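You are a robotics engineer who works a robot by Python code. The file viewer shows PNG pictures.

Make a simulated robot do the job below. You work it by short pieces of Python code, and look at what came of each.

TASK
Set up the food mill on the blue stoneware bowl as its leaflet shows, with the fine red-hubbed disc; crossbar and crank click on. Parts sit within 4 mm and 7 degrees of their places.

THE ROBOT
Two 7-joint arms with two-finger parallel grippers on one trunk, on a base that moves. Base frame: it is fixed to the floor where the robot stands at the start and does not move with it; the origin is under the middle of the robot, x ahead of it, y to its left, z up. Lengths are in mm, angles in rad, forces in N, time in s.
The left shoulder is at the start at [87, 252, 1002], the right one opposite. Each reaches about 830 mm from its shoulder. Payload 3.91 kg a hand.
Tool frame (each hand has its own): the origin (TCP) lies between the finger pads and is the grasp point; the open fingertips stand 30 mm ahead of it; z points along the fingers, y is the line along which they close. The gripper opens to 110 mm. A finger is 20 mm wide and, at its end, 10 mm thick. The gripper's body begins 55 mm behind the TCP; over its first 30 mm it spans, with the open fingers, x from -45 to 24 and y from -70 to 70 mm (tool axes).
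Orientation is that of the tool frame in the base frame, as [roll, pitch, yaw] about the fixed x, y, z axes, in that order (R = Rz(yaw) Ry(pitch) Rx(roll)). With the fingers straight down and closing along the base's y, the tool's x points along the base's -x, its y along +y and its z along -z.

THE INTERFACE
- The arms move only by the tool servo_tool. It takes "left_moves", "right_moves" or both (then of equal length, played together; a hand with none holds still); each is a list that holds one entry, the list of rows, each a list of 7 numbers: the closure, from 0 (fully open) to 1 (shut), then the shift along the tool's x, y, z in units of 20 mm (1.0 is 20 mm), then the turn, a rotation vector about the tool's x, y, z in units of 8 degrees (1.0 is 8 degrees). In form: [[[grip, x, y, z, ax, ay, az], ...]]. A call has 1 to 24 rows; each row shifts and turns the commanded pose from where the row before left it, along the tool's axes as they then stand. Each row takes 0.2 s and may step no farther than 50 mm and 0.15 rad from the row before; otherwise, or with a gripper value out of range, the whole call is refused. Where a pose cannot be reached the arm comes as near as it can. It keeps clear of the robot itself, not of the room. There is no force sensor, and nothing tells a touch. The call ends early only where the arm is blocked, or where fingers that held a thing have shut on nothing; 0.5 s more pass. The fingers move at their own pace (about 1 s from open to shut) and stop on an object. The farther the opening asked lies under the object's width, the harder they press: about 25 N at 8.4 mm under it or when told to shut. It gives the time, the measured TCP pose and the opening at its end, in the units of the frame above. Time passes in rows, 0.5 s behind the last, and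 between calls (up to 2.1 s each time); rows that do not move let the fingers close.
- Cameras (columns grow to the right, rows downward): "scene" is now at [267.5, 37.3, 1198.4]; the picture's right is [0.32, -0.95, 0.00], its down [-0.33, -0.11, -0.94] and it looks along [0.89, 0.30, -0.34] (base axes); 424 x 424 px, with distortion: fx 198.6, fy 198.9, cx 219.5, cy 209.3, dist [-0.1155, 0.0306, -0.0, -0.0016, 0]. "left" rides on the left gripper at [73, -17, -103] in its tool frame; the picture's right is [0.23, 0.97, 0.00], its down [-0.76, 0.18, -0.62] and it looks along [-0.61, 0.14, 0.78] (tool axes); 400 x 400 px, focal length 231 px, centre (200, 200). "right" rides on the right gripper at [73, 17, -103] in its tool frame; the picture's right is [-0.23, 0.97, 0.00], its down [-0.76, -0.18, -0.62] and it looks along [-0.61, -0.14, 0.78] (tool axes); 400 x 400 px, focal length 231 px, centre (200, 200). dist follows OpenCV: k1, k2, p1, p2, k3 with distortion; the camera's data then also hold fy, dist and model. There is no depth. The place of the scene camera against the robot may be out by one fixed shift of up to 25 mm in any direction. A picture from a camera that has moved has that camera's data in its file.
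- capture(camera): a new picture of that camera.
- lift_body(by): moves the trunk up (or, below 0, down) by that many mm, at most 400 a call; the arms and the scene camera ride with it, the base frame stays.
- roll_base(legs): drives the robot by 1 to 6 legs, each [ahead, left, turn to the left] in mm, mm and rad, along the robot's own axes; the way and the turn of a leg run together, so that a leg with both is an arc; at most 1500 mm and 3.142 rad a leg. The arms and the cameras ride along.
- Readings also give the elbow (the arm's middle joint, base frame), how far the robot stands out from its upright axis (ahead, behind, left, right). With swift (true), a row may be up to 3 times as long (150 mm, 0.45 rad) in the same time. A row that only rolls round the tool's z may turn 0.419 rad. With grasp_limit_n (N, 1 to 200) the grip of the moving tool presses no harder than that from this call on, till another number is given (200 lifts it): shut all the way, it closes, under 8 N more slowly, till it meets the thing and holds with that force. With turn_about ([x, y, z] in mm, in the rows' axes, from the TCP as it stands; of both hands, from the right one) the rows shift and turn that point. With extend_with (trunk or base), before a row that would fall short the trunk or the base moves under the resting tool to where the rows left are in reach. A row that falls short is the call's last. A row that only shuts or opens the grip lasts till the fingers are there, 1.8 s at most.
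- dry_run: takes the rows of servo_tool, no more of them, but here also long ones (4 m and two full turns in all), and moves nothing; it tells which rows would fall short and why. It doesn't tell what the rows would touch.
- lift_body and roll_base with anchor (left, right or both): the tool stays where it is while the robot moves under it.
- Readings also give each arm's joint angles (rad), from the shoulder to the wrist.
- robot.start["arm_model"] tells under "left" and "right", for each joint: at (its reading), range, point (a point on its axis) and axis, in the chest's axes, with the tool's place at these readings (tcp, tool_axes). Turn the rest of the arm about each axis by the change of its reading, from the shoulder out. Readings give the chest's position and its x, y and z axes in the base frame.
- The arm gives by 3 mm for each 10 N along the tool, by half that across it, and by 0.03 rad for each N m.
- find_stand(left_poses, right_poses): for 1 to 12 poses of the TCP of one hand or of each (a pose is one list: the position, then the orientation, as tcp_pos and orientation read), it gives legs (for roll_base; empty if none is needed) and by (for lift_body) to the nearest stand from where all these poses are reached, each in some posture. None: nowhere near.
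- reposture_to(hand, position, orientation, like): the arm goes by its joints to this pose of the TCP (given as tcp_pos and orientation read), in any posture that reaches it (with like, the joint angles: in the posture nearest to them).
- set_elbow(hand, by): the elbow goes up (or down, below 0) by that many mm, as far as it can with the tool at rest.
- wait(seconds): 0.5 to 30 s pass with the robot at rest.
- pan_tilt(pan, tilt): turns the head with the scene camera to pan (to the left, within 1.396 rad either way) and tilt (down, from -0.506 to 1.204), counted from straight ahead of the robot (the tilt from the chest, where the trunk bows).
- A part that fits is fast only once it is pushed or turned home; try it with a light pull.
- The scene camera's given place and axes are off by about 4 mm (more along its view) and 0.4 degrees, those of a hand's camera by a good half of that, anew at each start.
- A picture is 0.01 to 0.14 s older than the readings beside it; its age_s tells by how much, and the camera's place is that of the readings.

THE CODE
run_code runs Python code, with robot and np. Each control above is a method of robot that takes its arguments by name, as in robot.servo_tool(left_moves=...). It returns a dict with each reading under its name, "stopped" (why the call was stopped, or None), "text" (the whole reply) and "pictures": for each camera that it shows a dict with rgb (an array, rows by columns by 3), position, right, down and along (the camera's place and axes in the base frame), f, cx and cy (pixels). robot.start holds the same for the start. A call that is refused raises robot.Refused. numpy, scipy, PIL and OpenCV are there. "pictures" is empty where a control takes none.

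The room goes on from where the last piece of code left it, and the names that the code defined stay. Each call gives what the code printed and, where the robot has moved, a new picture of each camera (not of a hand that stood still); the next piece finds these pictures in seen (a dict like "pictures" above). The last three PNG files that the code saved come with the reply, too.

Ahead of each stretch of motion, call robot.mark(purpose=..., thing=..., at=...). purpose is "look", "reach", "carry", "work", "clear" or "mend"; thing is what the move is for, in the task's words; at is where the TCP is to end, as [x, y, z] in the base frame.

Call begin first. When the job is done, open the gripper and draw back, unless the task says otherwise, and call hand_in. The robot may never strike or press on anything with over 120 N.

Request:
begin()

```text
The code runs in /workdir/runs/start0.
clock: 0.0
left_tcp_pos: [362.5, 439.8, 1134.3]
left_orientation: [-3.141, -0.001, -3.141]
left_finger_gap: 109.9
left_joint angles: [0.705, 2.122, 0.478, 1.719, 2.257, -1.962, 0.405]
left_elbow: [96.9, 527.5, 1190.1]
right_tcp_pos: [432.1, -0.0, 1173.0]
right_orientation: [-3.141, 0.0, -3.141]
right_finger_gap: 109.9
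right_joint angles: [2.873, 0.099, -1.361, 1.218, 2.169, -2.011, 1.33]
right_elbow: [344.8, -255.6, 1214.7]
trunk travel left (down, up): [-261.0, 253.0]
robot x, y, heading: [-0.6, 1.6, -0.005]
stands out: [477.0, 320.0, 605.0, 328.0]
chest position: [71.5, 1.2, 1013.6]
chest axes: [[0.8128, 0.0, -0.5825], [0.0, 1.0, 0.0], [0.5825, 0.0, 0.8128]]
head pan, tilt: [0.323, 0.351]
at 0 s; pictures: scene, right, left
```

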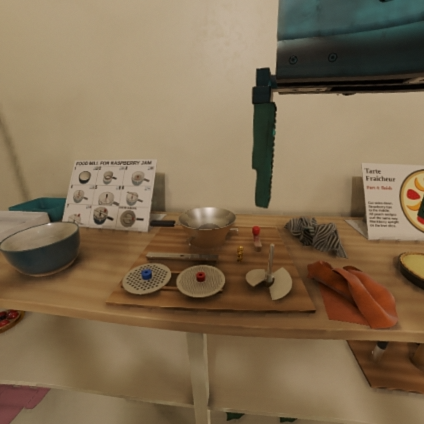

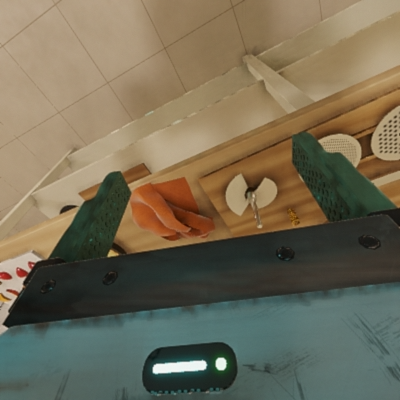

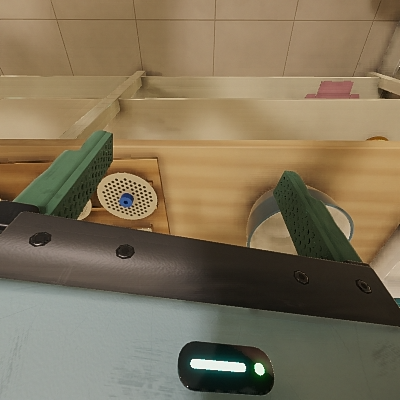

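```python
from PIL import Image
import cv2, json
print(robot.start.keys())
for k,v in robot.start.items():
    if k not in('pictures','text'): print(k, v)
for c,p in robot.start['pictures'].items():
    print(c,{k:(v if k!='rgb' else v.shape) for k,v in p.items()})
p=robot.start['pictures']['scene']
im=Image.fromarray(p['rgb'])
im.resize((1272,1272),Image.LANCZOS).save('s.png')
im.crop((55,150,165,240)).resize((1100,900),Image.LANCZOS).save('l.png')
im.crop((100,195,320,320)).resize((1320,750),Image.LANCZOS).save('b.png')
```

```text
dict_keys(['stopped', 'text', 'clock', 'left_tcp_pos', 'left_orientation', 'left_finger_gap', 'left_joint angles', 'left_elbow', 'right_tcp_pos', 'right_orientation', 'right_finger_gap', 'right_joint angles', 'right_elbow', 'trunk travel left (down, up)', 'robot x, y, heading', 'stands out', 'chest position', 'chest axes', 'head pan, tilt', 'pictures', 'arm_model'])
stopped None
clock 0.0
left_tcp_pos [362.5, 439.8, 1134.3]
left_orientation [-3.141, -0.001, -3.141]
left_finger_gap 109.9
left_joint angles [0.705, 2.122, 0.478, 1.719, 2.257, -1.962, 0.405]
left_elbow [96.9, 527.5, 1190.1]
right_tcp_pos [432.1, -0.0, 1173.0]
right_orientation [-3.141, 0.0, -3.141]
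right_finger_gap 109.9
right_joint angles [2.873, 0.099, -1.361, 1.218, 2.169, -2.011, 1.33]
right_elbow [344.8, -255.6, 1214.7]
trunk travel left (down, up) [-261.0, 253.0]
robot x, y, heading [-0.6, 1.6, -0.005]
stands out [477.0, 320.0, 605.0, 328.0]
chest position [71.5, 1.2, 1013.6]
chest axes [[0.8128, 0.0, -0.5825], [0.0, 1.0, 0.0], [0.5825, 0.0, 0.8128]]
head pan, tilt [0.323, 0.351]
arm_model {'left': {'at': [0.70459, 2.12319, 0.47735, 1.71915, 2.25706, -1.9614, 0.40474], 'range': [[-1.15192, 2.96706], [-0.40143, 2.56563], [-2.56563, 2.56563], [0.03491, 2.51327], [-2.86234, 2.86234], [-2.00713, 2.00713], [-3.00197, 3.00197]], 'point': [[20.0, 182.0, 0.0], [20.0, 252.0, 0.0], [-13.9, 337.0, 39.9], [-80.4, 528.1, 159.2], [-42.5, 516.5, 254.1], [55.4, 440.4, 422.1], [87.5, 440.3, 377.4]], 'axis': [[0.0, -1.0, 0.0], [0.7618, 0.0, 0.6478], [0.3399, -0.8513, -0.3997], [0.8398, 0.466, -0.2784], [-0.4689, 0.3643, -0.8046], [-0.3206, -0.9191, -0.2293], [-0.5825, 0.0004, 0.8128]], 'slides': [False, False, False, False, False, False, False], 'tcp': [166.1, 440.3, 267.7], 'tool_axes': [[-0.8128, 0.0003, -0.5825], [0.0005, 1.0, -0.0002], [0.5825, -0.0004, -0.8128]]}, 'right': {'at': [2.87264, 0.09931, -1.36153, 1.21824, 2.1691, -2.0101, 1.32994], 'range': [[-1.15192, 2.96706], [-0.40143, 2.56563], [-2.56563, 2.56563], [0.03491, 2.51327], [-2.86234, 2.86234], [-2.00713, 2.00713], [-3.00197, 3.00197]], 'point': [[20.0, -182.0, 0.0], [20.0, -252.0, 0.0], [46.4, -261.9, 95.8], [102.8, -255.8, 323.7], [104.9, -182.2, 395.5], [89.8, 1.5, 493.8], [121.8, 1.4, 449.1]], 'axis': [[0.0, -1.0, 0.0], [0.9641, 0.0, -0.2657], [0.2644, -0.0991, 0.9593], [-0.9485, -0.2067, 0.2401], [-0.0724, 0.8793, 0.4708], [0.789, -0.2382, 0.5663], [0.583, -0.0006, -0.8125]], 'slides': [False, False, False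, False, False, False, False], 'tcp': [200.5, 1.3, 339.4], 'tool_axes': [[-0.8125, -0.0004, -0.583], [0.0001, 1.0, -0.0007], [0.583, -0.0006, -0.8125]]}}
scene {'position': array([ 267.5,   37.3, 1198.4]), 'right': array([ 0.3167, -0.9485,  0.    ]), 'down': array([-0.3252, -0.1086, -0.9394]), 'along': array([ 0.891 ,  0.2975, -0.3429]), 'f': 198.6, 'cx': 219.5, 'cy': 209.3, 'fy': 198.9, 'dist': array([-0.1155,  0.0306, -0.    , -0.0016,  0.    ]), 'model': 'radial', 'age_s': 0.054, 'rgb': (424, 424, 3)}
right {'position': array([ 359.4,   18.4, 1274.4]), 'right': array([ 2.263e-01,  9.740e-01, -6.000e-04]), 'down': array([ 0.7612, -0.1765,  0.624 ]), 'along': array([ 0.6077, -0.1417, -0.7814]), 'f': 230.9, 'cx': 200.0, 'cy': 200.0, 'age_s': 0.047, 'rgb': (400, 400, 3)}
left {'position': array([ 288.6,  422.7, 1236.2]), 'right': array([-2.267e-01,  9.740e-01,  1.000e-04]), 'down': array([0.7609, 0.1771, 0.6242]), 'along': array([ 0.6079,  0.1416, -0.7812]), 'f': 230.9, 'cx': 200.0, 'cy': 200.0, 'age_s': 0.05, 'rgb': (400, 400, 3)}
at 0 s; pictures: s.png, l.png, b.png
```

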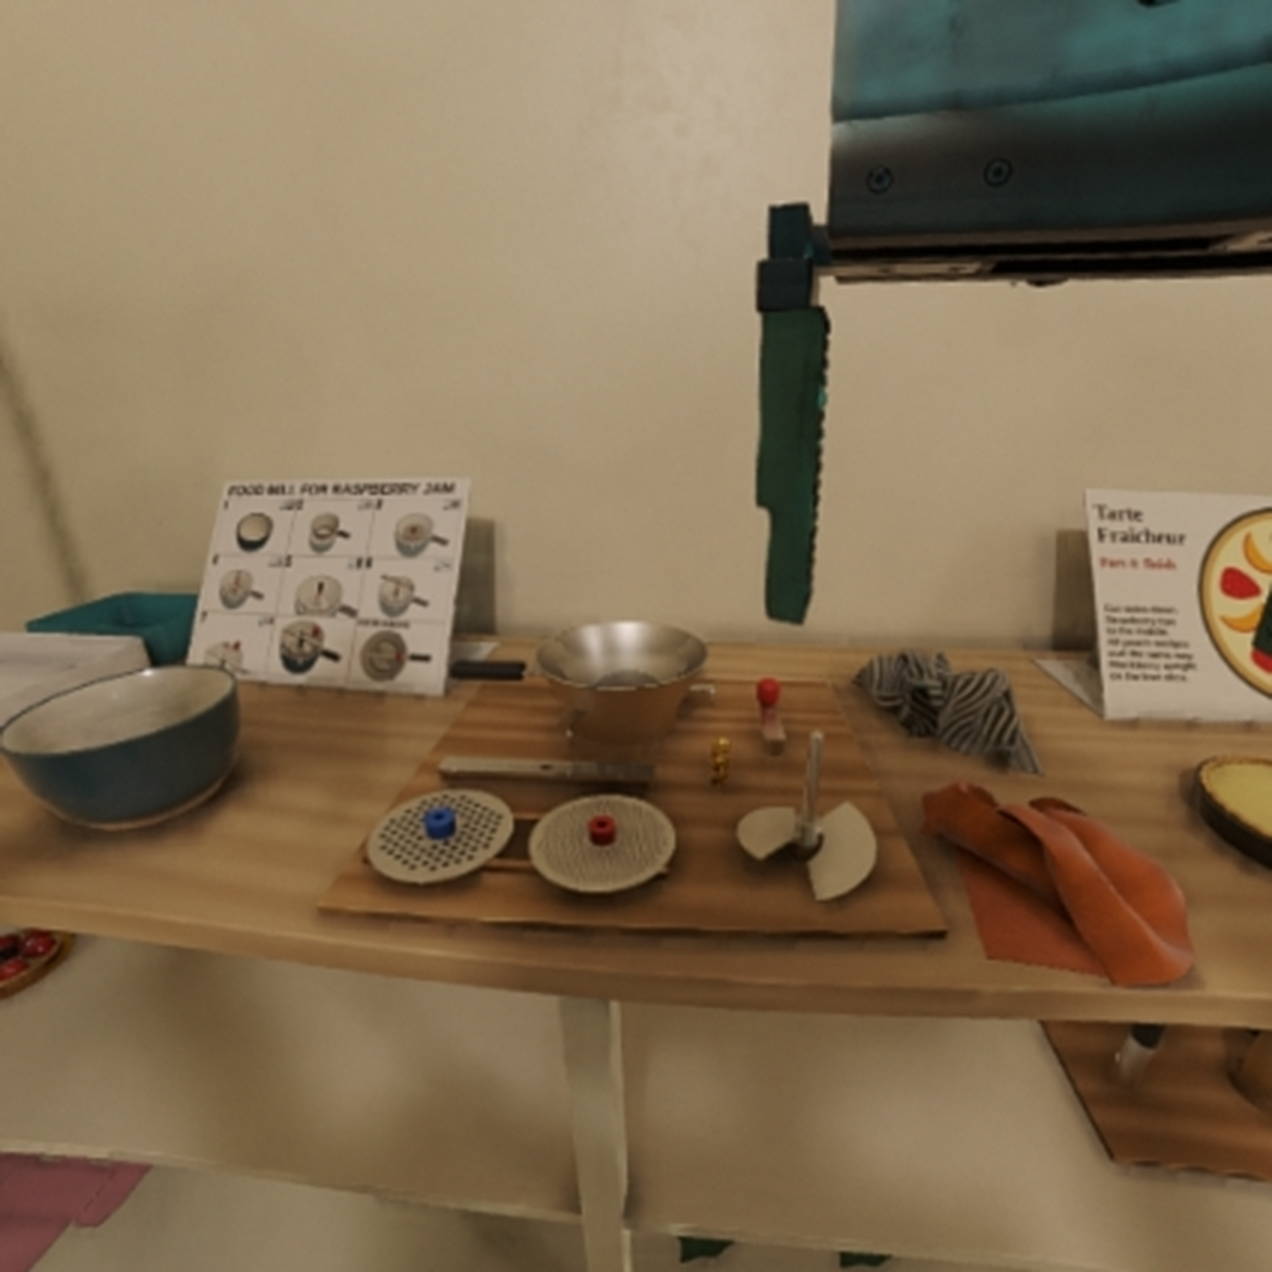

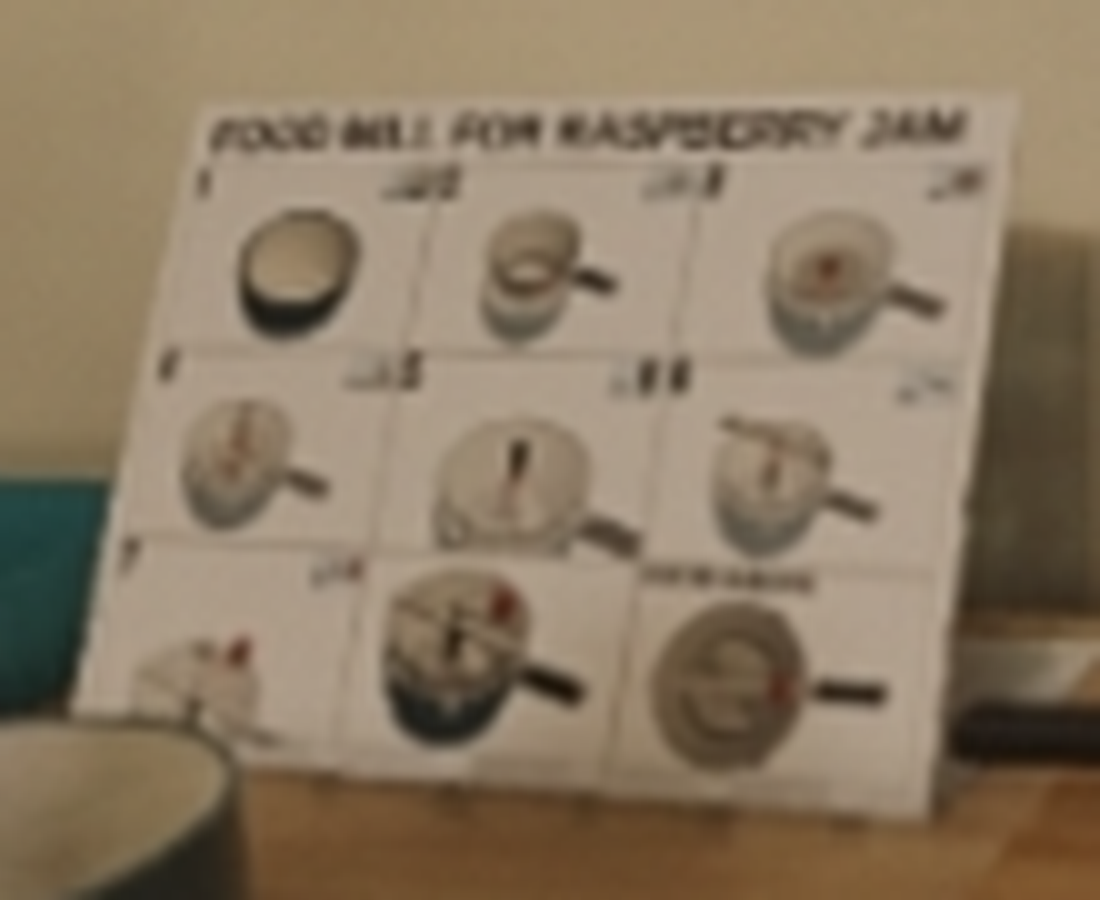

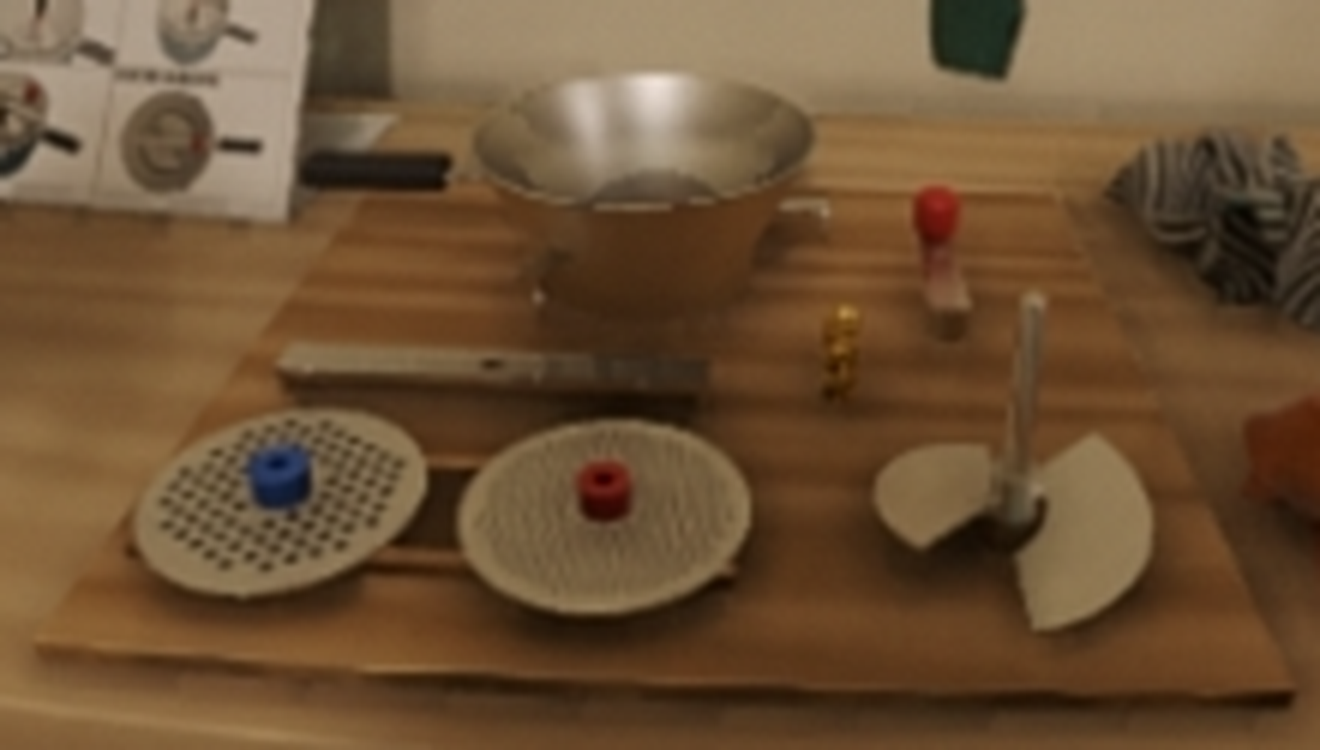

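```python
from scipy.spatial.transform import Rotation as Rot
from scipy.optimize import least_squares
np.set_printoptions(precision=2,suppress=True,linewidth=160)
def Kof(p): return np.array([[p['f'],0,p['cx']],[0,p.get('fy',p['f']),p['cy']],[0,0,1.]])
def ray(p,u,v):
    if 'dist' in p:
        n=cv2.undistortPointsIter(np.array([[[u,v]]],float),Kof(p),np.array(p['dist'],float),None,None,(cv2.TERM_CRITERIA_COUNT|cv2.TERM_CRITERIA_EPS,100,1e-9))[0,0]
    else: n=np.array([(u-p['cx'])/p['f'],(v-p['cy'])/p['f']])
    d=n[0]*np.array(p['right'])+n[1]*np.array(p['down'])+np.array(p['along'])
    return np.array(p['position'],float),d/np.linalg.norm(d)
def onz(p,u,v,z):
    o,d=ray(p,u,v); return o+d*(z-o[2])/d[2]
def proj(p,X):
    X=np.atleast_2d(np.array(X,float))-p['position']
    x=X@p['right'];y=X@p['down'];z=X@p['along']
    x=x/z;y=y/z
    if 'dist' in p:
        k1,k2,p1,p2,k3=p['dist'];r2=x*x+y*y;s=1+k1*r2+k2*r2*r2+k3*r2**3
        x,y=x*s+2*p1*x*y+p2*(r2+2*x*x),y*s+p1*(r2+2*y*y)+2*p2*x*y
    return np.stack([p['cx']+p['f']*x,p['cy']+p.get('fy',p['f'])*y],1)
def tri(obs):
    A=np.zeros((3,3));b=np.zeros(3)
    for p,u,v in obs:
        o,d=ray(p,u,v);M=np.eye(3)-np.outer(d,d);A+=M;b+=M@o
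    X=np.linalg.solve(A,b)
    return X,[np.round(proj(p,X)[0]-[u,v],1) for p,u,v in obs]
from PIL import ImageDraw
def zoom(p,box,s,name,pts=None,grid=10,gain=1.0,lines=None):
    rgb=p['rgb'] if isinstance(p,dict) else p
    a=np.clip(np.asarray(rgb,float)*gain,0,255).astype(np.uint8)
    im=Image.fromarray(a).crop(box).resize((int((box[2]-box[0])*s),int((box[3]-box[1])*s)),Image.BICUBIC)
    d=ImageDraw.Draw(im)
    T=lambda u,v:((u-box[0]+PO)*s,(v-box[1]+PO)*s)
    if grid:
        for u in range((box[0]//grid+1)*grid,box[2],grid):
            x=T(u,0)[0]; d.line([(x,0),(x,8)],fill=(0,255,255)); d.text((x+2,8),str(u),fill=(0,255,255))
            for v in range((box[1]//grid+1)*grid,box[3],grid):
                y=T(0,v)[1]; d.point([(x,y),(x+1,y),(x,y+1),(x+1,y+1)],fill=(0,255,255))
        for v in range((box[1]//grid+1)*grid,box[3],grid):
            y=T(0,v)[1]; d.line([(0,y),(8,y)],fill=(0,255,255)); d.text((10,y-5),str(v),fill=(0,255,255))
    if pts is not None:
        for u,v in pts:
            x,y=T(u,v); d.ellipse([x-1.5,y-1.5,x+1.5,y+1.5],fill=(255,0,255))
    if lines is not None:
        for L in lines:
            d.line([T(u,v) for u,v in L],fill=(0,255,0))
    im.save(name); return im
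PO=0.5
S0=robot.start['pictures']['scene'];L0=robot.start['pictures']['left'];R0=robot.start['pictures']['right']
zoom(S0,(100,195,320,320),6,'a.png')
zoom(L0,(0,120,400,300),3.5,'b.png',grid=20)
zoom(R0,(180,80,400,250),6,'c.png')
```

```text
at 0 s; pictures: a.png, b.png, c.png
```

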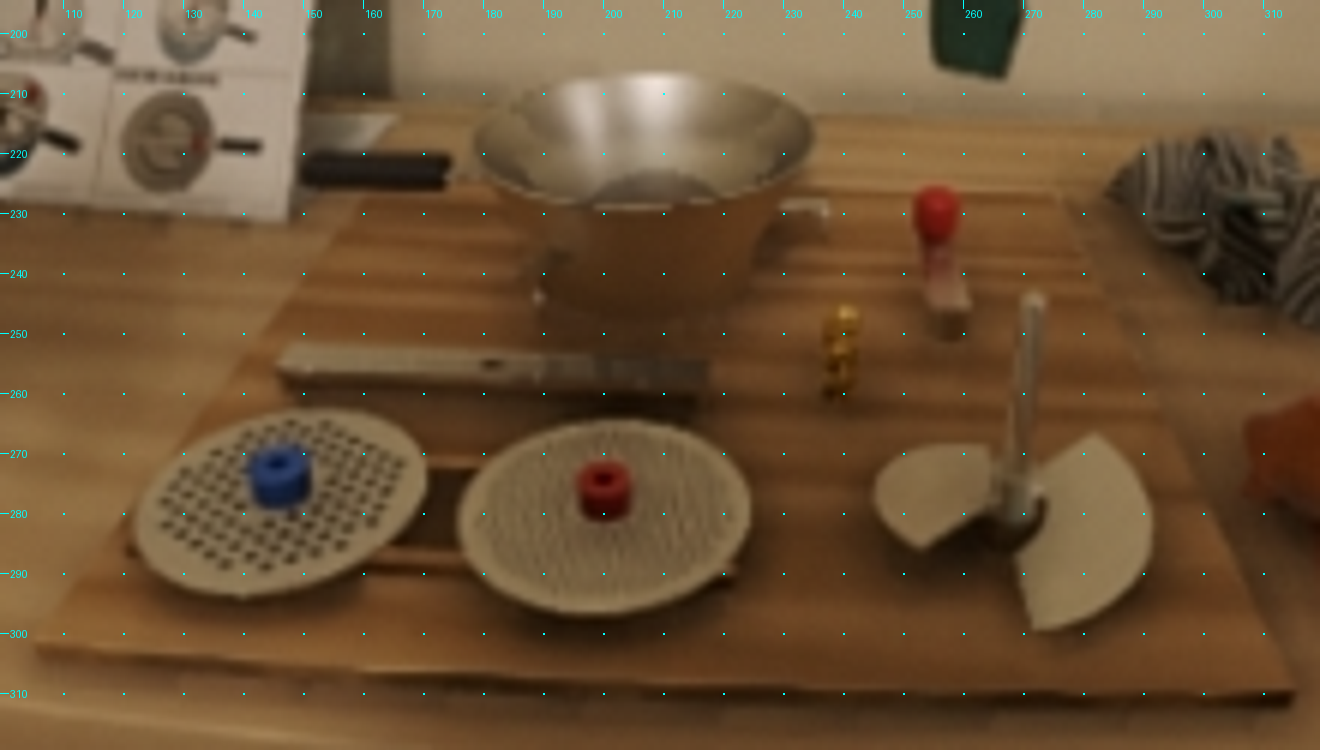

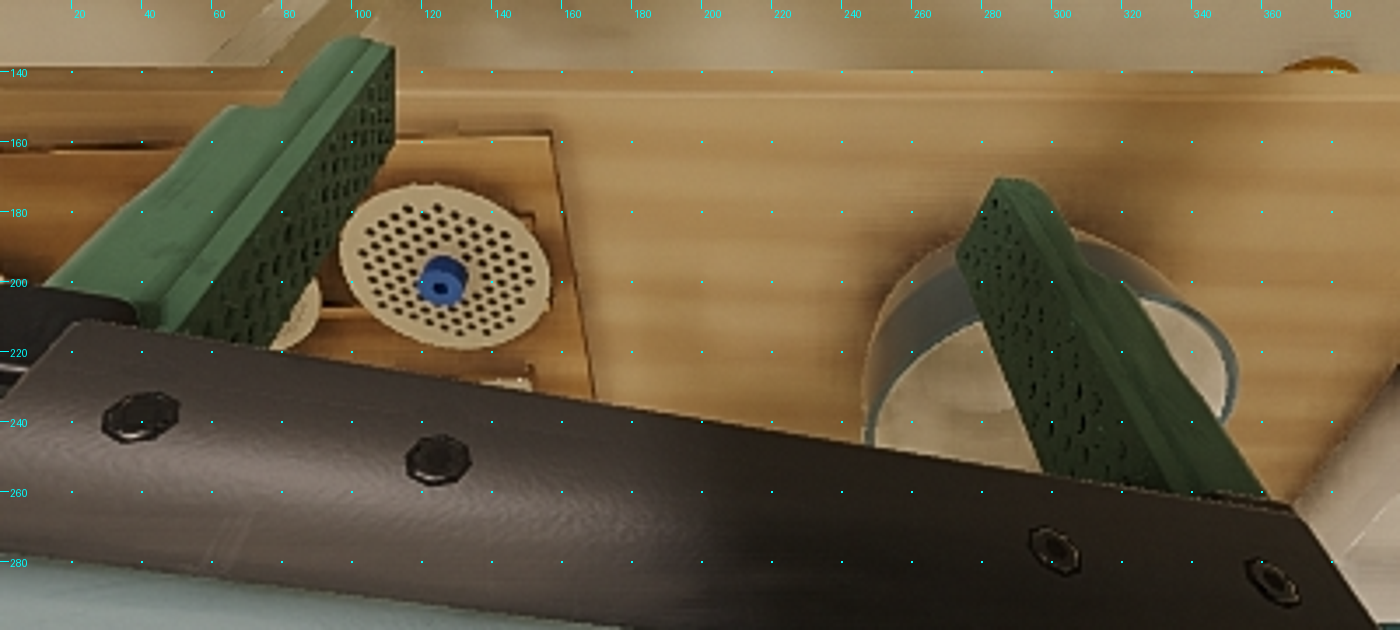

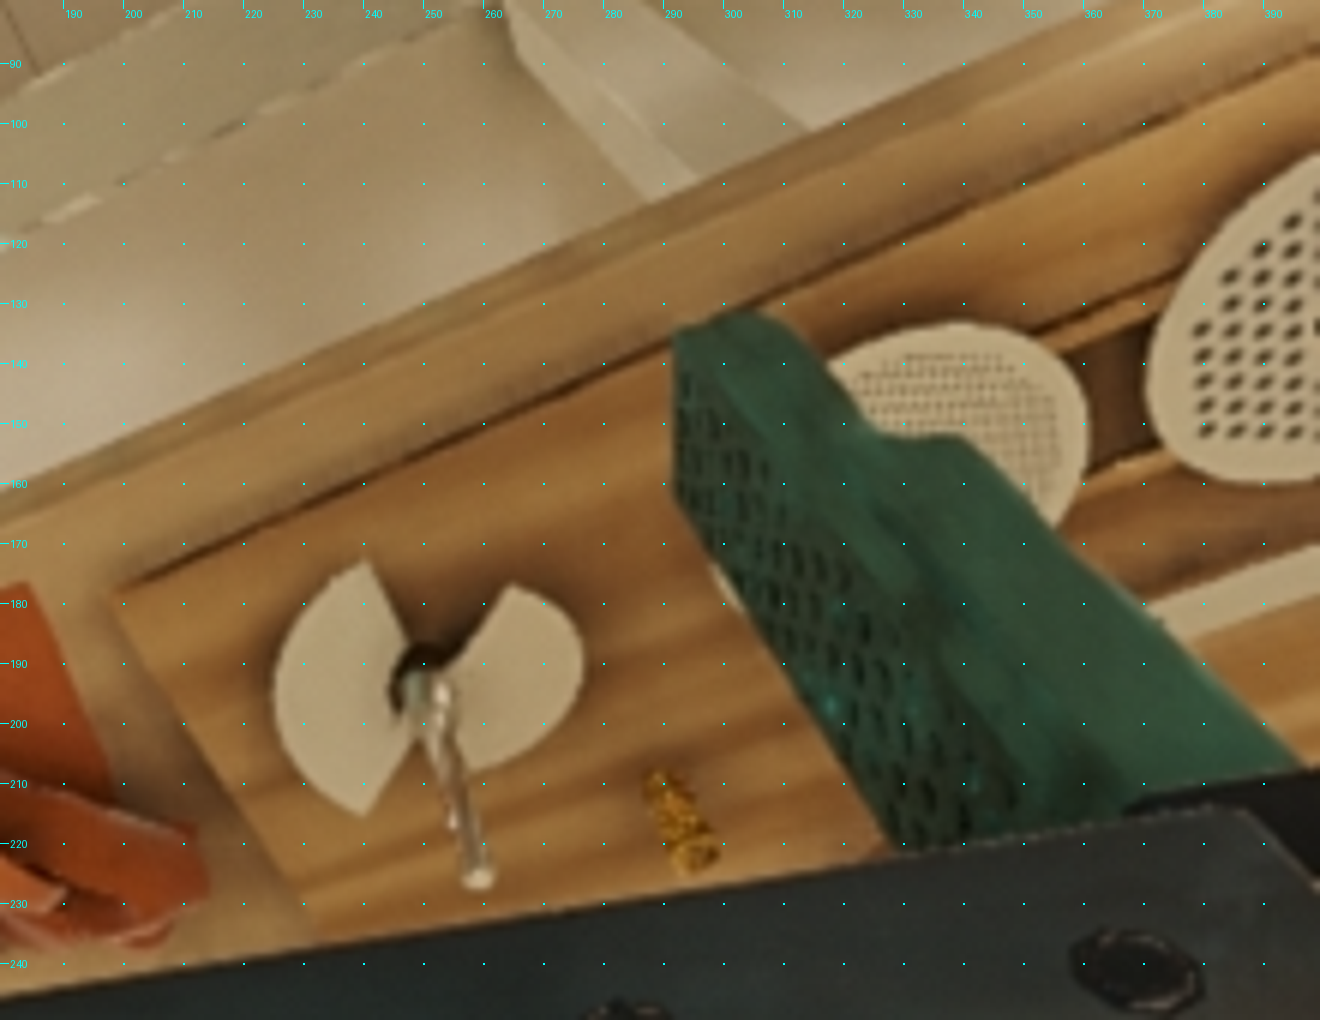

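```python
print('blue hub',tri([(S0,145.7,271.5),(L0,125.3,202)]))
print('board FL',tri([(S0,105.5,302),(L0,156.5,158.5)]))
print('board FR',tri([(S0,315,309.5),(R0,198.5,178)]))
print('shaft top',tri([(S0,271.7,244),(R0,259,226)]))
print('blade tip',tri([(S0,271.7,299.5),(R0,240,172.5)]))
print('blade tip2',tri([(S0,282,266.5),(R0,239.5,215.5)]))
print('blade tip3',tri([(S0,253,286),(R0,264.5,176.5)]))
print('spring top',tri([(S0,240,246.5),(R0,295,222)]))
for z in (840,860):
  print(z)
  for n,(u,v) in dict(FL=(105.5,302),FR=(315,309.5),BL=(161,227),BR=(276,227),leafBR=(147.5,231.5),leafBL=(75,226),edgeL=(0,299),edgeM=(200,324),edgeR=(420,332),wall=(260,214)).items(): print(n,onz(S0,u,v,z))
imgs=[robot.capture(camera='scene')['pictures']['scene']['rgb'].astype(float) for i in range(8)]
Sm=dict(S0);Sm['rgb']=np.mean(imgs,0)
print(np.std(imgs,0).mean())
zoom(Sm,(0,150,170,290),7,'a.png',gain=1.3)
zoom(Sm,(140,195,300,305),8,'b.png',gain=1.5)
```

```text
blue hub (array([598.36, 344.98, 882.37]), [array([ 0.5, -1.1]), array([ 0.4, -1.5])])
board FL (array([504.05, 391.53, 851.9 ]), [array([ 1.3, -2. ]), array([ 0.6, -2.6])])
board FR (array([615.87, -52.02, 866.46]), [array([-3.4, -1.6]), array([-3.4, -0.3])])
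shaft top (array([677.82,  52.12, 971.86]), [array([-1.4, -0.6]), array([-1.9, -0.1])])
blade tip (array([630.18,  37.08, 855.68]), [array([-2., -1.]), array([-2.4, -0.1])])
blade tip2 (array([728.52,  21.08, 881.55]), [array([-1.6, -0.6]), array([-1.9, -0.1])])
blade tip3 (array([635.84,  82.94, 878.85]), [array([-1.9, -0.9]), array([-2.5, -0.1])])
spring top (array([751.95, 139.45, 907.23]), [array([-0.6, -0.3]), array([-1., -0.])])
840
FL [506.16 401.49 840.  ]
FR [640.83 -66.4  840.  ]
BL [911.28 515.17 840.  ]
BR [1066.48   49.62  840.  ]
leafBR [855.79 543.08 840.  ]
leafBL [787.19 892.72 840.  ]
edgeL [415.63 656.82 840.  ]
edgeM [530.08 167.28 840.  ]
edgeR [ 636.87 -272.16  840.  ]
wall [1198.03  135.78  840.  ]
860
FL [492.84 381.17 860.  ]
FR [620.   -60.61 860.  ]
BL [875.35 488.5  860.  ]
BR [1021.9    48.94  860.  ]
leafBR [822.96 514.85 860.  ]
leafBL [758.19 844.99 860.  ]
edgeL [407.36 622.25 860.  ]
edgeM [515.43 160.03 860.  ]
edgeR [ 616.26 -254.89  860.  ]
wall [1146.1   130.28  860.  ]
0.6904113947527536
at 0 s; pictures: a.png, b.png
```

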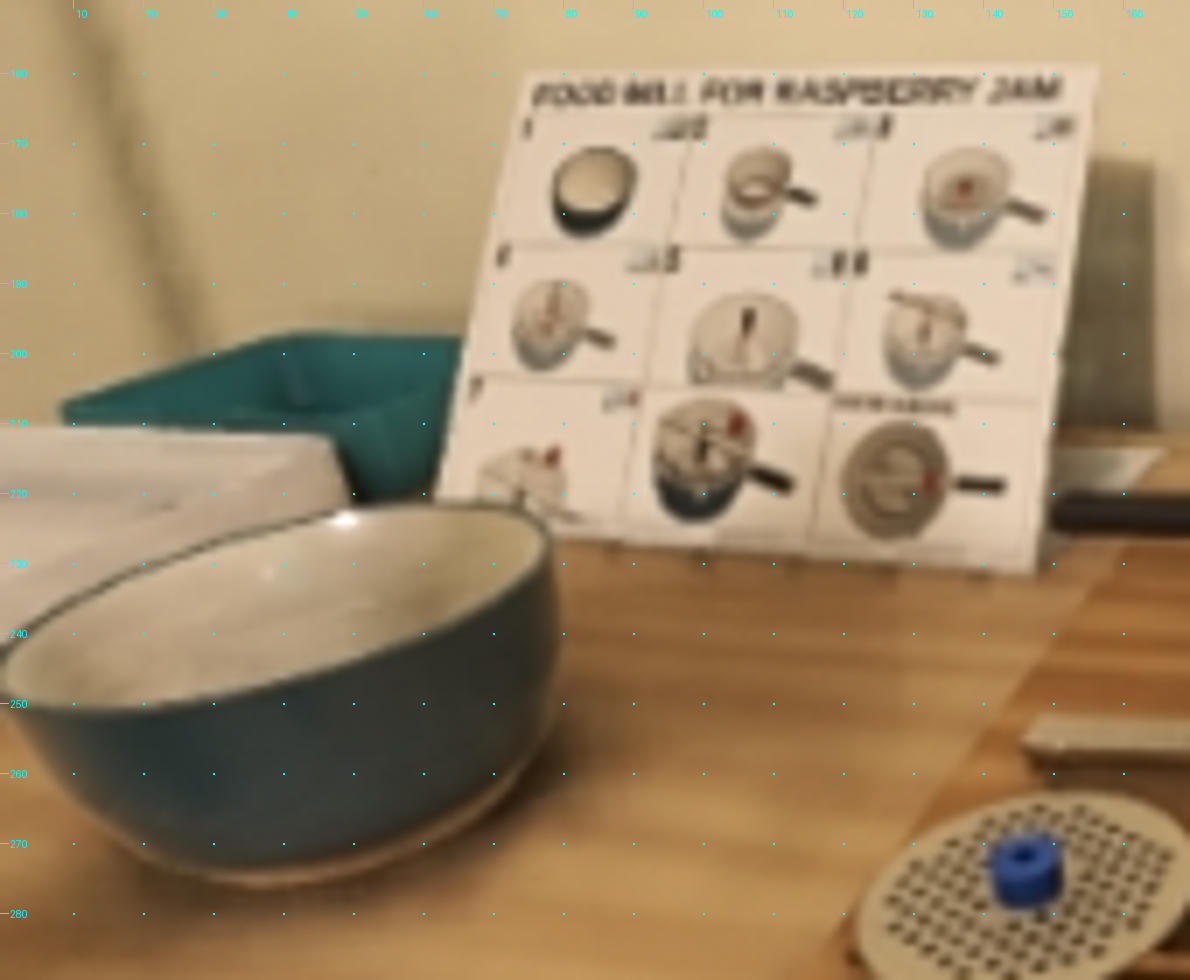

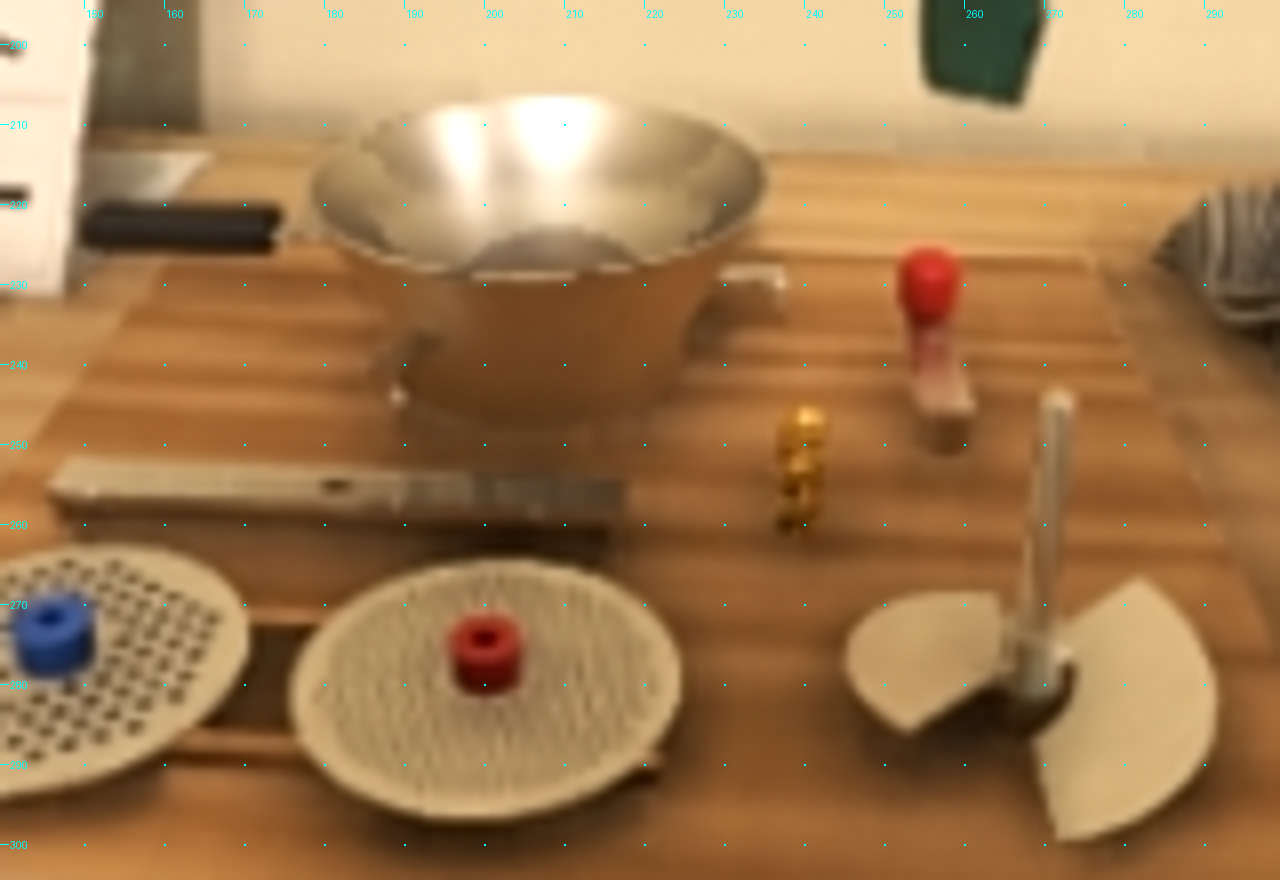

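```python
robot.mark(purpose="look",thing="floor in front of the bowl",at=[362,440,1134])
r=robot.pan_tilt(pan=1.2,tilt=0.75)
print(r['text'])
S1=r['pictures'].get('scene') or robot.capture(camera='scene')['pictures']['scene']
print({k:v for k,v in S1.items() if k!='rgb'})
zoom(S1,(0,0,424,424),3,'a.png',grid=20,gain=1.3)
```

```text
clock: 1.1
left_tcp_pos: [362.5, 439.8, 1134.3]
left_orientation: [-3.141, -0.001, -3.141]
left_finger_gap: 109.9
left_joint angles: [0.705, 2.122, 0.478, 1.719, 2.257, -1.962, 0.405]
left_elbow: [96.9, 527.5, 1190.1]
right_tcp_pos: [432.1, -0.0, 1173.0]
right_orientation: [-3.141, 0.0, -3.141]
right_finger_gap: 109.9
right_joint angles: [2.873, 0.099, -1.361, 1.218, 2.169, -2.011, 1.33]
right_elbow: [344.8, -255.6, 1214.7]
trunk travel left (down, up): [-261.0, 253.0]
robot x, y, heading: [-0.6, 1.6, -0.005]
stands out: [477.0, 320.0, 605.0, 328.0]
chest position: [71.5, 1.2, 1013.6]
chest axes: [[0.8128, 0.0, -0.5825], [0.0, 1.0, 0.0], [0.5825, 0.0, 0.8128]]
head pan, tilt: [0.468, 0.415]
cut short: leg 1
{'position': array([ 259.8,   52.5, 1190.7]), 'right': array([ 0.45, -0.89,  0.  ]), 'down': array([-0.36, -0.18, -0.92]), 'along': array([ 0.82,  0.41, -0.4 ]), 'f': 198.6, 'cx': 219.5, 'cy': 209.3, 'fy': 198.9, 'dist': array([-0.12,  0.03, -0.  , -0.  ,  0.  ]), 'model': 'radial', 'age_s': 0.051}
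at 1 s; pictures: scene, a.png
```

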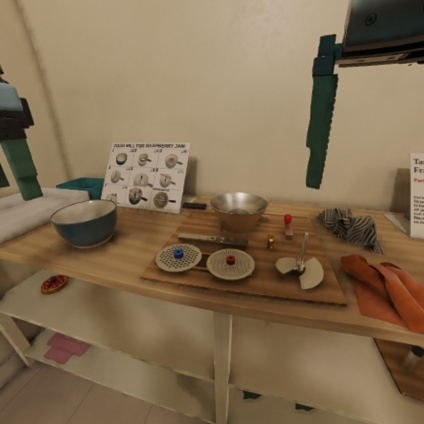

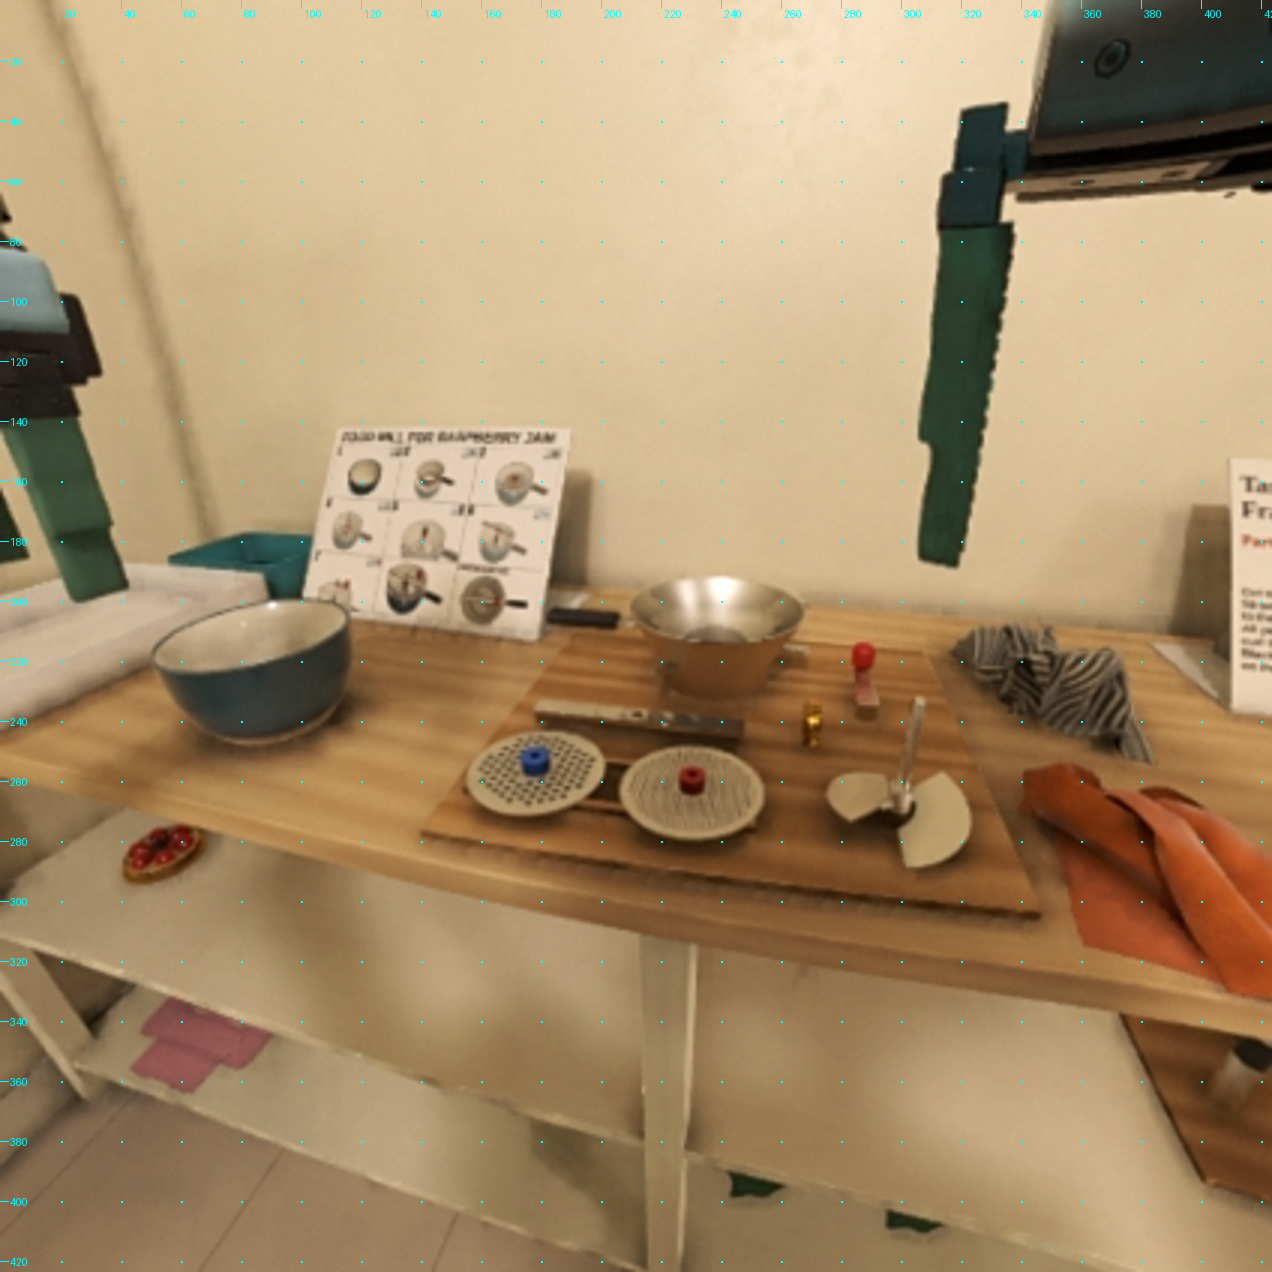

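```python
print(r['stopped'], [k for k in r])
TH=0.235
nA=np.array([np.cos(TH),np.sin(TH),0]);tB=np.array([-np.sin(TH),np.cos(TH),0]);ez=np.array([0,0,1.])
def ab(X): X=np.array(X,float); return np.array([X@nA,X@tB,X[2]])
def xyz(a,b,z): return a*nA+b*tB+z*ez
print('wall floor',ab(onz(S1,0,393,0)),ab(onz(S1,20,378,0)),'leg',ab(onz(S1,29,367,0)))
print('L0 edge',ab(onz(L0,10,146,848)),ab(onz(L0,390,148,848)))
print('L0 floor',[ab(onz(L0,u,v,0)) for u,v in((399,0),(399,60),(372,72),(200,0),(0,0),(141,72))])
zoom(L0,(250,0,400,160),6,'a.png')
zoom(S1,(40,185,130,255),12,'b.png',gain=1.4,grid=5)
AM=robot.start['arm_model']
def fk(hand,q):
    m=AM[hand];R=np.eye(3);t=np.zeros(3);pts=[]
    for i in range(7):
        ax=np.array(m['axis'][i]);ax=ax/np.linalg.norm(ax);p=np.array(m['point'][i])
        pts.append(R@p+t)
        Ri=Rot.from_rotvec(ax*(q[i]-m['at'][i])).as_matrix()
        t=R@(p-Ri@p)+t;R=R@Ri
    return R@np.array(m['tcp'])+t,R@np.array(m['tool_axes']).T,np.array(pts)
CA=np.array(robot.start['chest axes']).T;CP=np.array(robot.start['chest position'])
for h in('left','right'):
    p,R,pts=fk(h,robot.start[h+'_joint angles']);print(CA@p+CP,CA@R,pts@CA.T+CP,sep='\n')
def Rdown(yaw,lean=0.):
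    # yaw: heading of tool -x ; lean: fingers tip toward that heading
    return Rot.from_euler('z',yaw).as_matrix()@Rot.from_euler('y',-lean).as_matrix()@np.diag([-1.,1,-1])
def rpy(R): return Rot.from_matrix(R).as_euler('xyz').tolist()
P=[list(xyz(*p))+rpy(Rdown(TH)) for p in [(710,520,1130),(710,520,950),(885,200,930),(662,58,890),(672,-107,950),(764,-39,900),(753,118,890),(843,-88,900)]]
print(robot.find_stand(right_poses=P))
print(robot.find_stand(left_poses=P))
```

```text
None ['stopped', 'text', 'clock', 'left_tcp_pos', 'left_orientation', 'left_finger_gap', 'left_joint angles', 'left_elbow', 'right_tcp_pos', 'right_orientation', 'right_finger_gap', 'right_joint angles', 'right_elbow', 'trunk travel left (down, up)', 'robot x, y, heading', 'stands out', 'chest position', 'chest axes', 'head pan, tilt', 'cut short', 'pictures']
wall floor [ 453.73 1147.85    0.  ] [ 511.35 1125.34    0.  ] leg [ 556.11 1136.25    0.  ]
L0 edge [561.73  -1.74 848.  ] [570.07 689.32 848.  ]
L0 floor [array([ 335.07, 1150.35,    0.  ]), array([ 545.33, 1261.79,    0.  ]), array([ 593.83, 1159.67,    0.  ]), array([329.98, 344.29,   0.  ]), array([ 324.86, -465.71,    0.  ]), array([586.88,  62.46,   0.  ])]
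[ 362.31  441.61 1134.51]
[[-1.  0.  0.]
 [ 0.  1. -0.]
 [-0. -0. -1.]]
[[  87.76  183.2  1001.95]
 [  87.76  253.2  1001.95]
 [  83.43  338.26 1054.02]
 [  98.83  529.51 1189.52]
 [ 184.85  517.95 1244.68]
 [ 362.17  441.89 1324.48]
 [ 362.26  441.74 1269.45]]
[ 431.97    2.48 1172.9 ]
[[-1. -0.  0.]
 [-0.  1. -0.]
 [-0. -0. -1.]]
[[  87.76 -180.8  1001.95]
 [  87.76 -250.8  1001.95]
 [ 165.   -260.67 1064.47]
 [ 343.52 -254.5  1216.93]
 [ 387.01 -180.9  1274.11]
 [ 431.89    2.78 1362.88]
 [ 431.87    2.65 1307.91]]
{'stopped': None, 'text': 'legs: [[150.0, 450.0, 0.0], [0.0, 0.0, 0.524]]\nby: 100.0', 'legs': [[150.0, 450.0, 0.0], [0.0, 0.0, 0.524]], 'by': 100.0, 'pictures': {}}
{'stopped': None, 'text': 'legs: [[225.0, 75.0, 0.0], [0.0, 0.0, -0.262]]\nby: 100.0', 'legs': [[225.0, 75.0, 0.0], [0.0, 0.0, -0.262]], 'by': 100.0, 'pictures': {}}
at 1 s; pictures: scene, a.png, b.png
```

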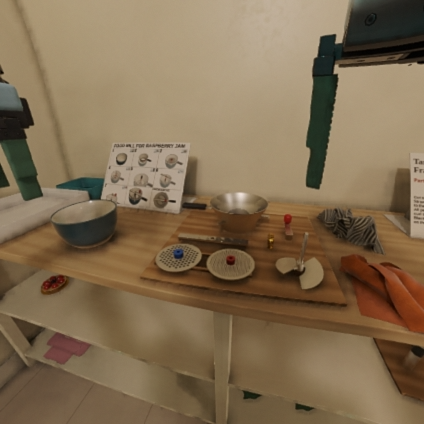

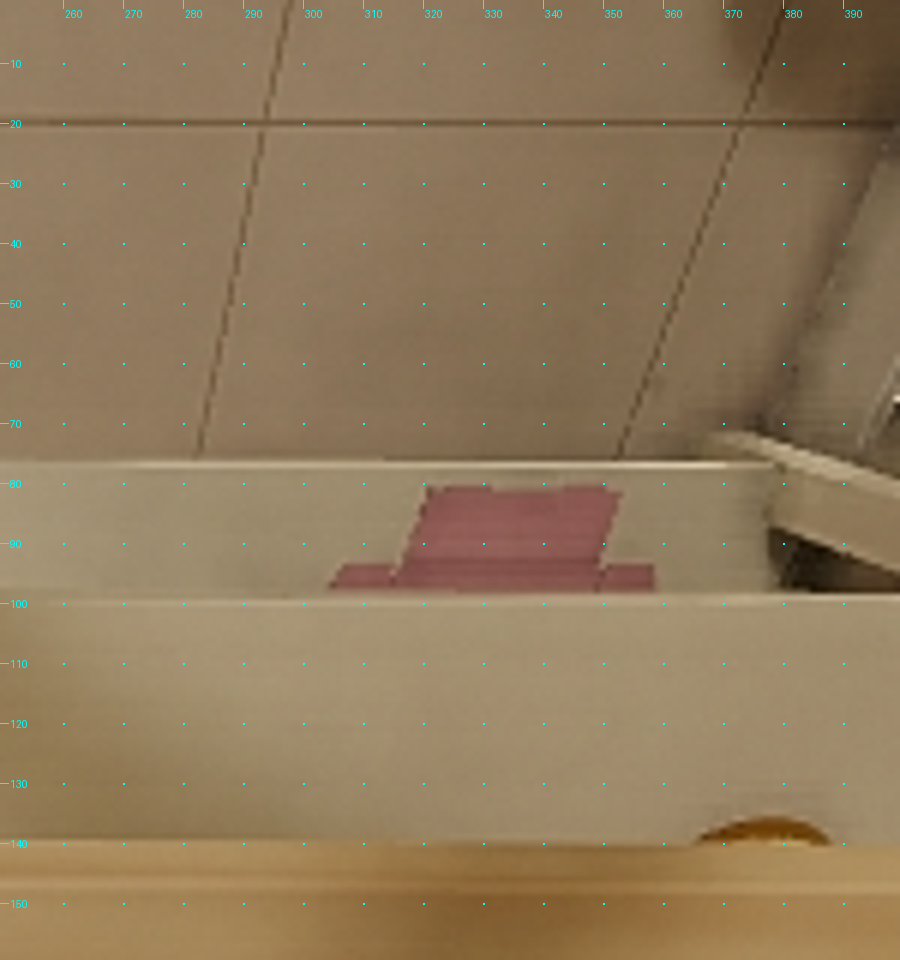

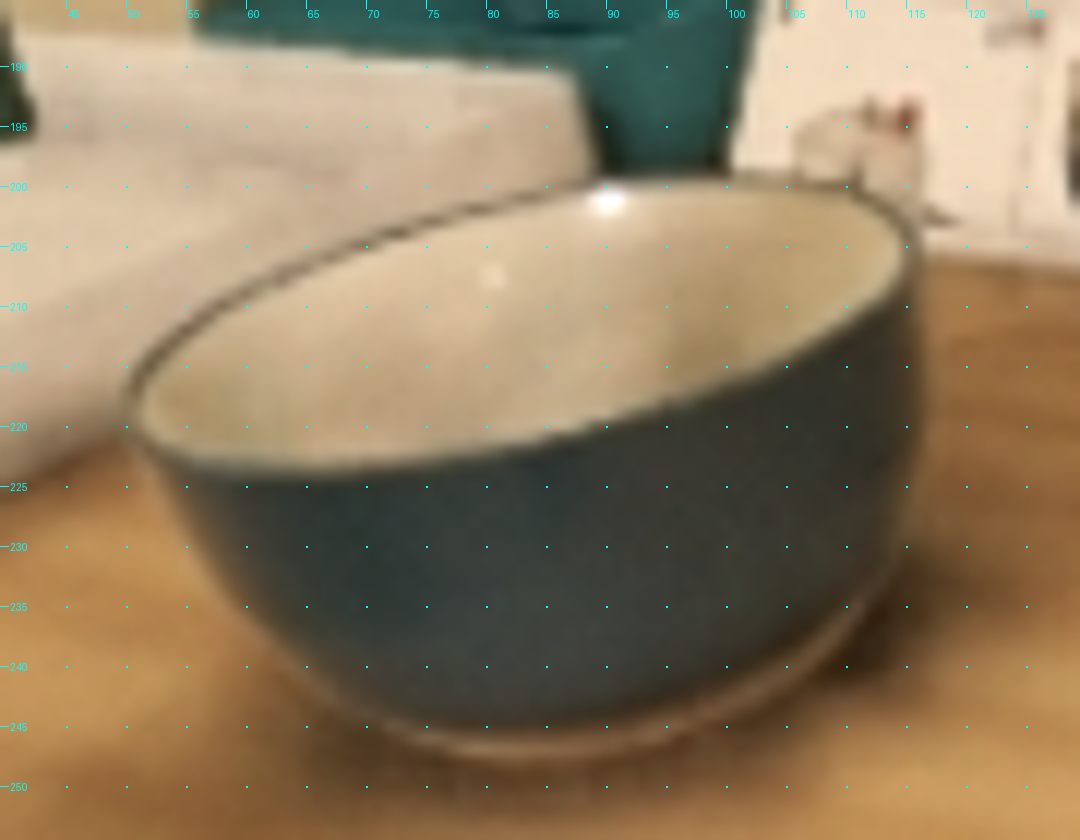

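```python
ST={'r':r}
def pose(h='right',r=None):
    r=r or ST['r']; return np.array(r[h+'_tcp_pos'],float),Rot.from_euler('xyz',r[h+'_orientation']).as_matrix()
GR={'left':0.,'right':0.}
def g_of(gap): return float(np.clip(1-gap/110.,0,1))
def show(r=None,h='right'):
    r=r or ST['r'];p,R=pose(h,r)
    print('t',r['clock'],'stopped',r['stopped'],{k:r[k] for k in r if k not in robot.start},'abz',ab(p),'rpy',r[h+'_orientation'],'gap',r[h+'_finger_gap'],'q',r[h+'_joint angles'],'elbow',ab(r[h+'_elbow']),'chest',r['chest position'],'base',r['robot x, y, heading'])
def plan(h,wps,vmax=38.,wmax=0.12,start=None,blend=25.,acc=3,n=None):
    """wps: list of (pos,R,grip or None); smooth path with rounded corners -> list of (p,R,g)"""
    p0,R0=start or pose(h);g0=GR[h]
    Ps=[p0];Qs=[R0];Gs=[g0];T=[0.]
    for p,R,g in wps:
        R=Qs[-1] if R is None else R;g=Gs[-1] if g is None else g
        d=max(np.linalg.norm(p-Ps[-1])/vmax,np.linalg.norm(Rot.from_matrix(Qs[-1].T@R).as_rotvec())/wmax,1e-3)
        Ps.append(np.array(p,float));Qs.append(R);Gs.append(g);T.append(T[-1]+d)
    T=np.array(T);Ps=np.array(Ps)
    from scipy.spatial.transform import Slerp
    sl=Slerp(T,Rot.from_matrix(np.array(Qs)))
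    N=n or int(np.ceil(T[-1]+acc-1))
    w=np.array([min(1,(i+1)/acc,(N-i)/acc) for i in range(N)]);s=np.cumsum(w)/w.sum()*T[-1]
    out=[]
    for t in s:
        t=min(t,T[-1]);hw=min(blend/vmax,t,T[-1]-t);ts=np.clip(t+np.linspace(-hw,hw,9),0,T[-1])
        p=np.array([np.interp(ts,T,Ps[:,k]).mean() for k in range(3)])
        out.append((p,sl(ts).mean().as_matrix(),float(np.interp(t,T,Gs))))
    return (p0,R0),out
def rows_of(start,path):
    p,R=start;rows=[]
    for q,Q,g in path:
        rows.append([float(g)]+(R.T@(q-p)/20).tolist()+(Rot.from_matrix(R.T@Q).as_rotvec()/np.radians(8)).tolist());p,R=q,Q
    return rows
robot.mark(purpose="reach",thing="food mill body",at=[432,0,1373])
r=robot.lift_body(by=200);ST['r']=r;print(r['text'])
```

```text
clock: 4.1
left_tcp_pos: [363.3, 440.6, 1332.5]
left_orientation: [-3.142, -0.004, -3.14]
left_finger_gap: 109.9
left_joint angles: [0.274, 2.236, 0.449, 1.6, 2.279, -1.854, 0.307]
left_elbow: [79.4, 506.5, 1419.3]
right_tcp_pos: [434.8, 1.9, 1371.0]
right_orientation: [-3.14, -0.005, -3.141]
right_finger_gap: 109.9
right_joint angles: [2.574, 0.044, -1.456, 1.03, 2.126, -2.009, 1.154]
right_elbow: [297.2, -237.8, 1415.8]
trunk travel left (down, up): [-461.0, 53.0]
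robot x, y, heading: [-0.5, 1.6, -0.005]
stands out: [483.0, 280.0, 582.0, 313.0]
chest position: [23.4, 0.1, 1212.5]
chest axes: [[0.9471, -0.0001, -0.3209], [0.0001, 1.0, -0.0001], [0.3209, 0.0001, 0.9471]]
head pan, tilt: [0.468, 0.415]
at 4 s; pictures: scene, right, left
```

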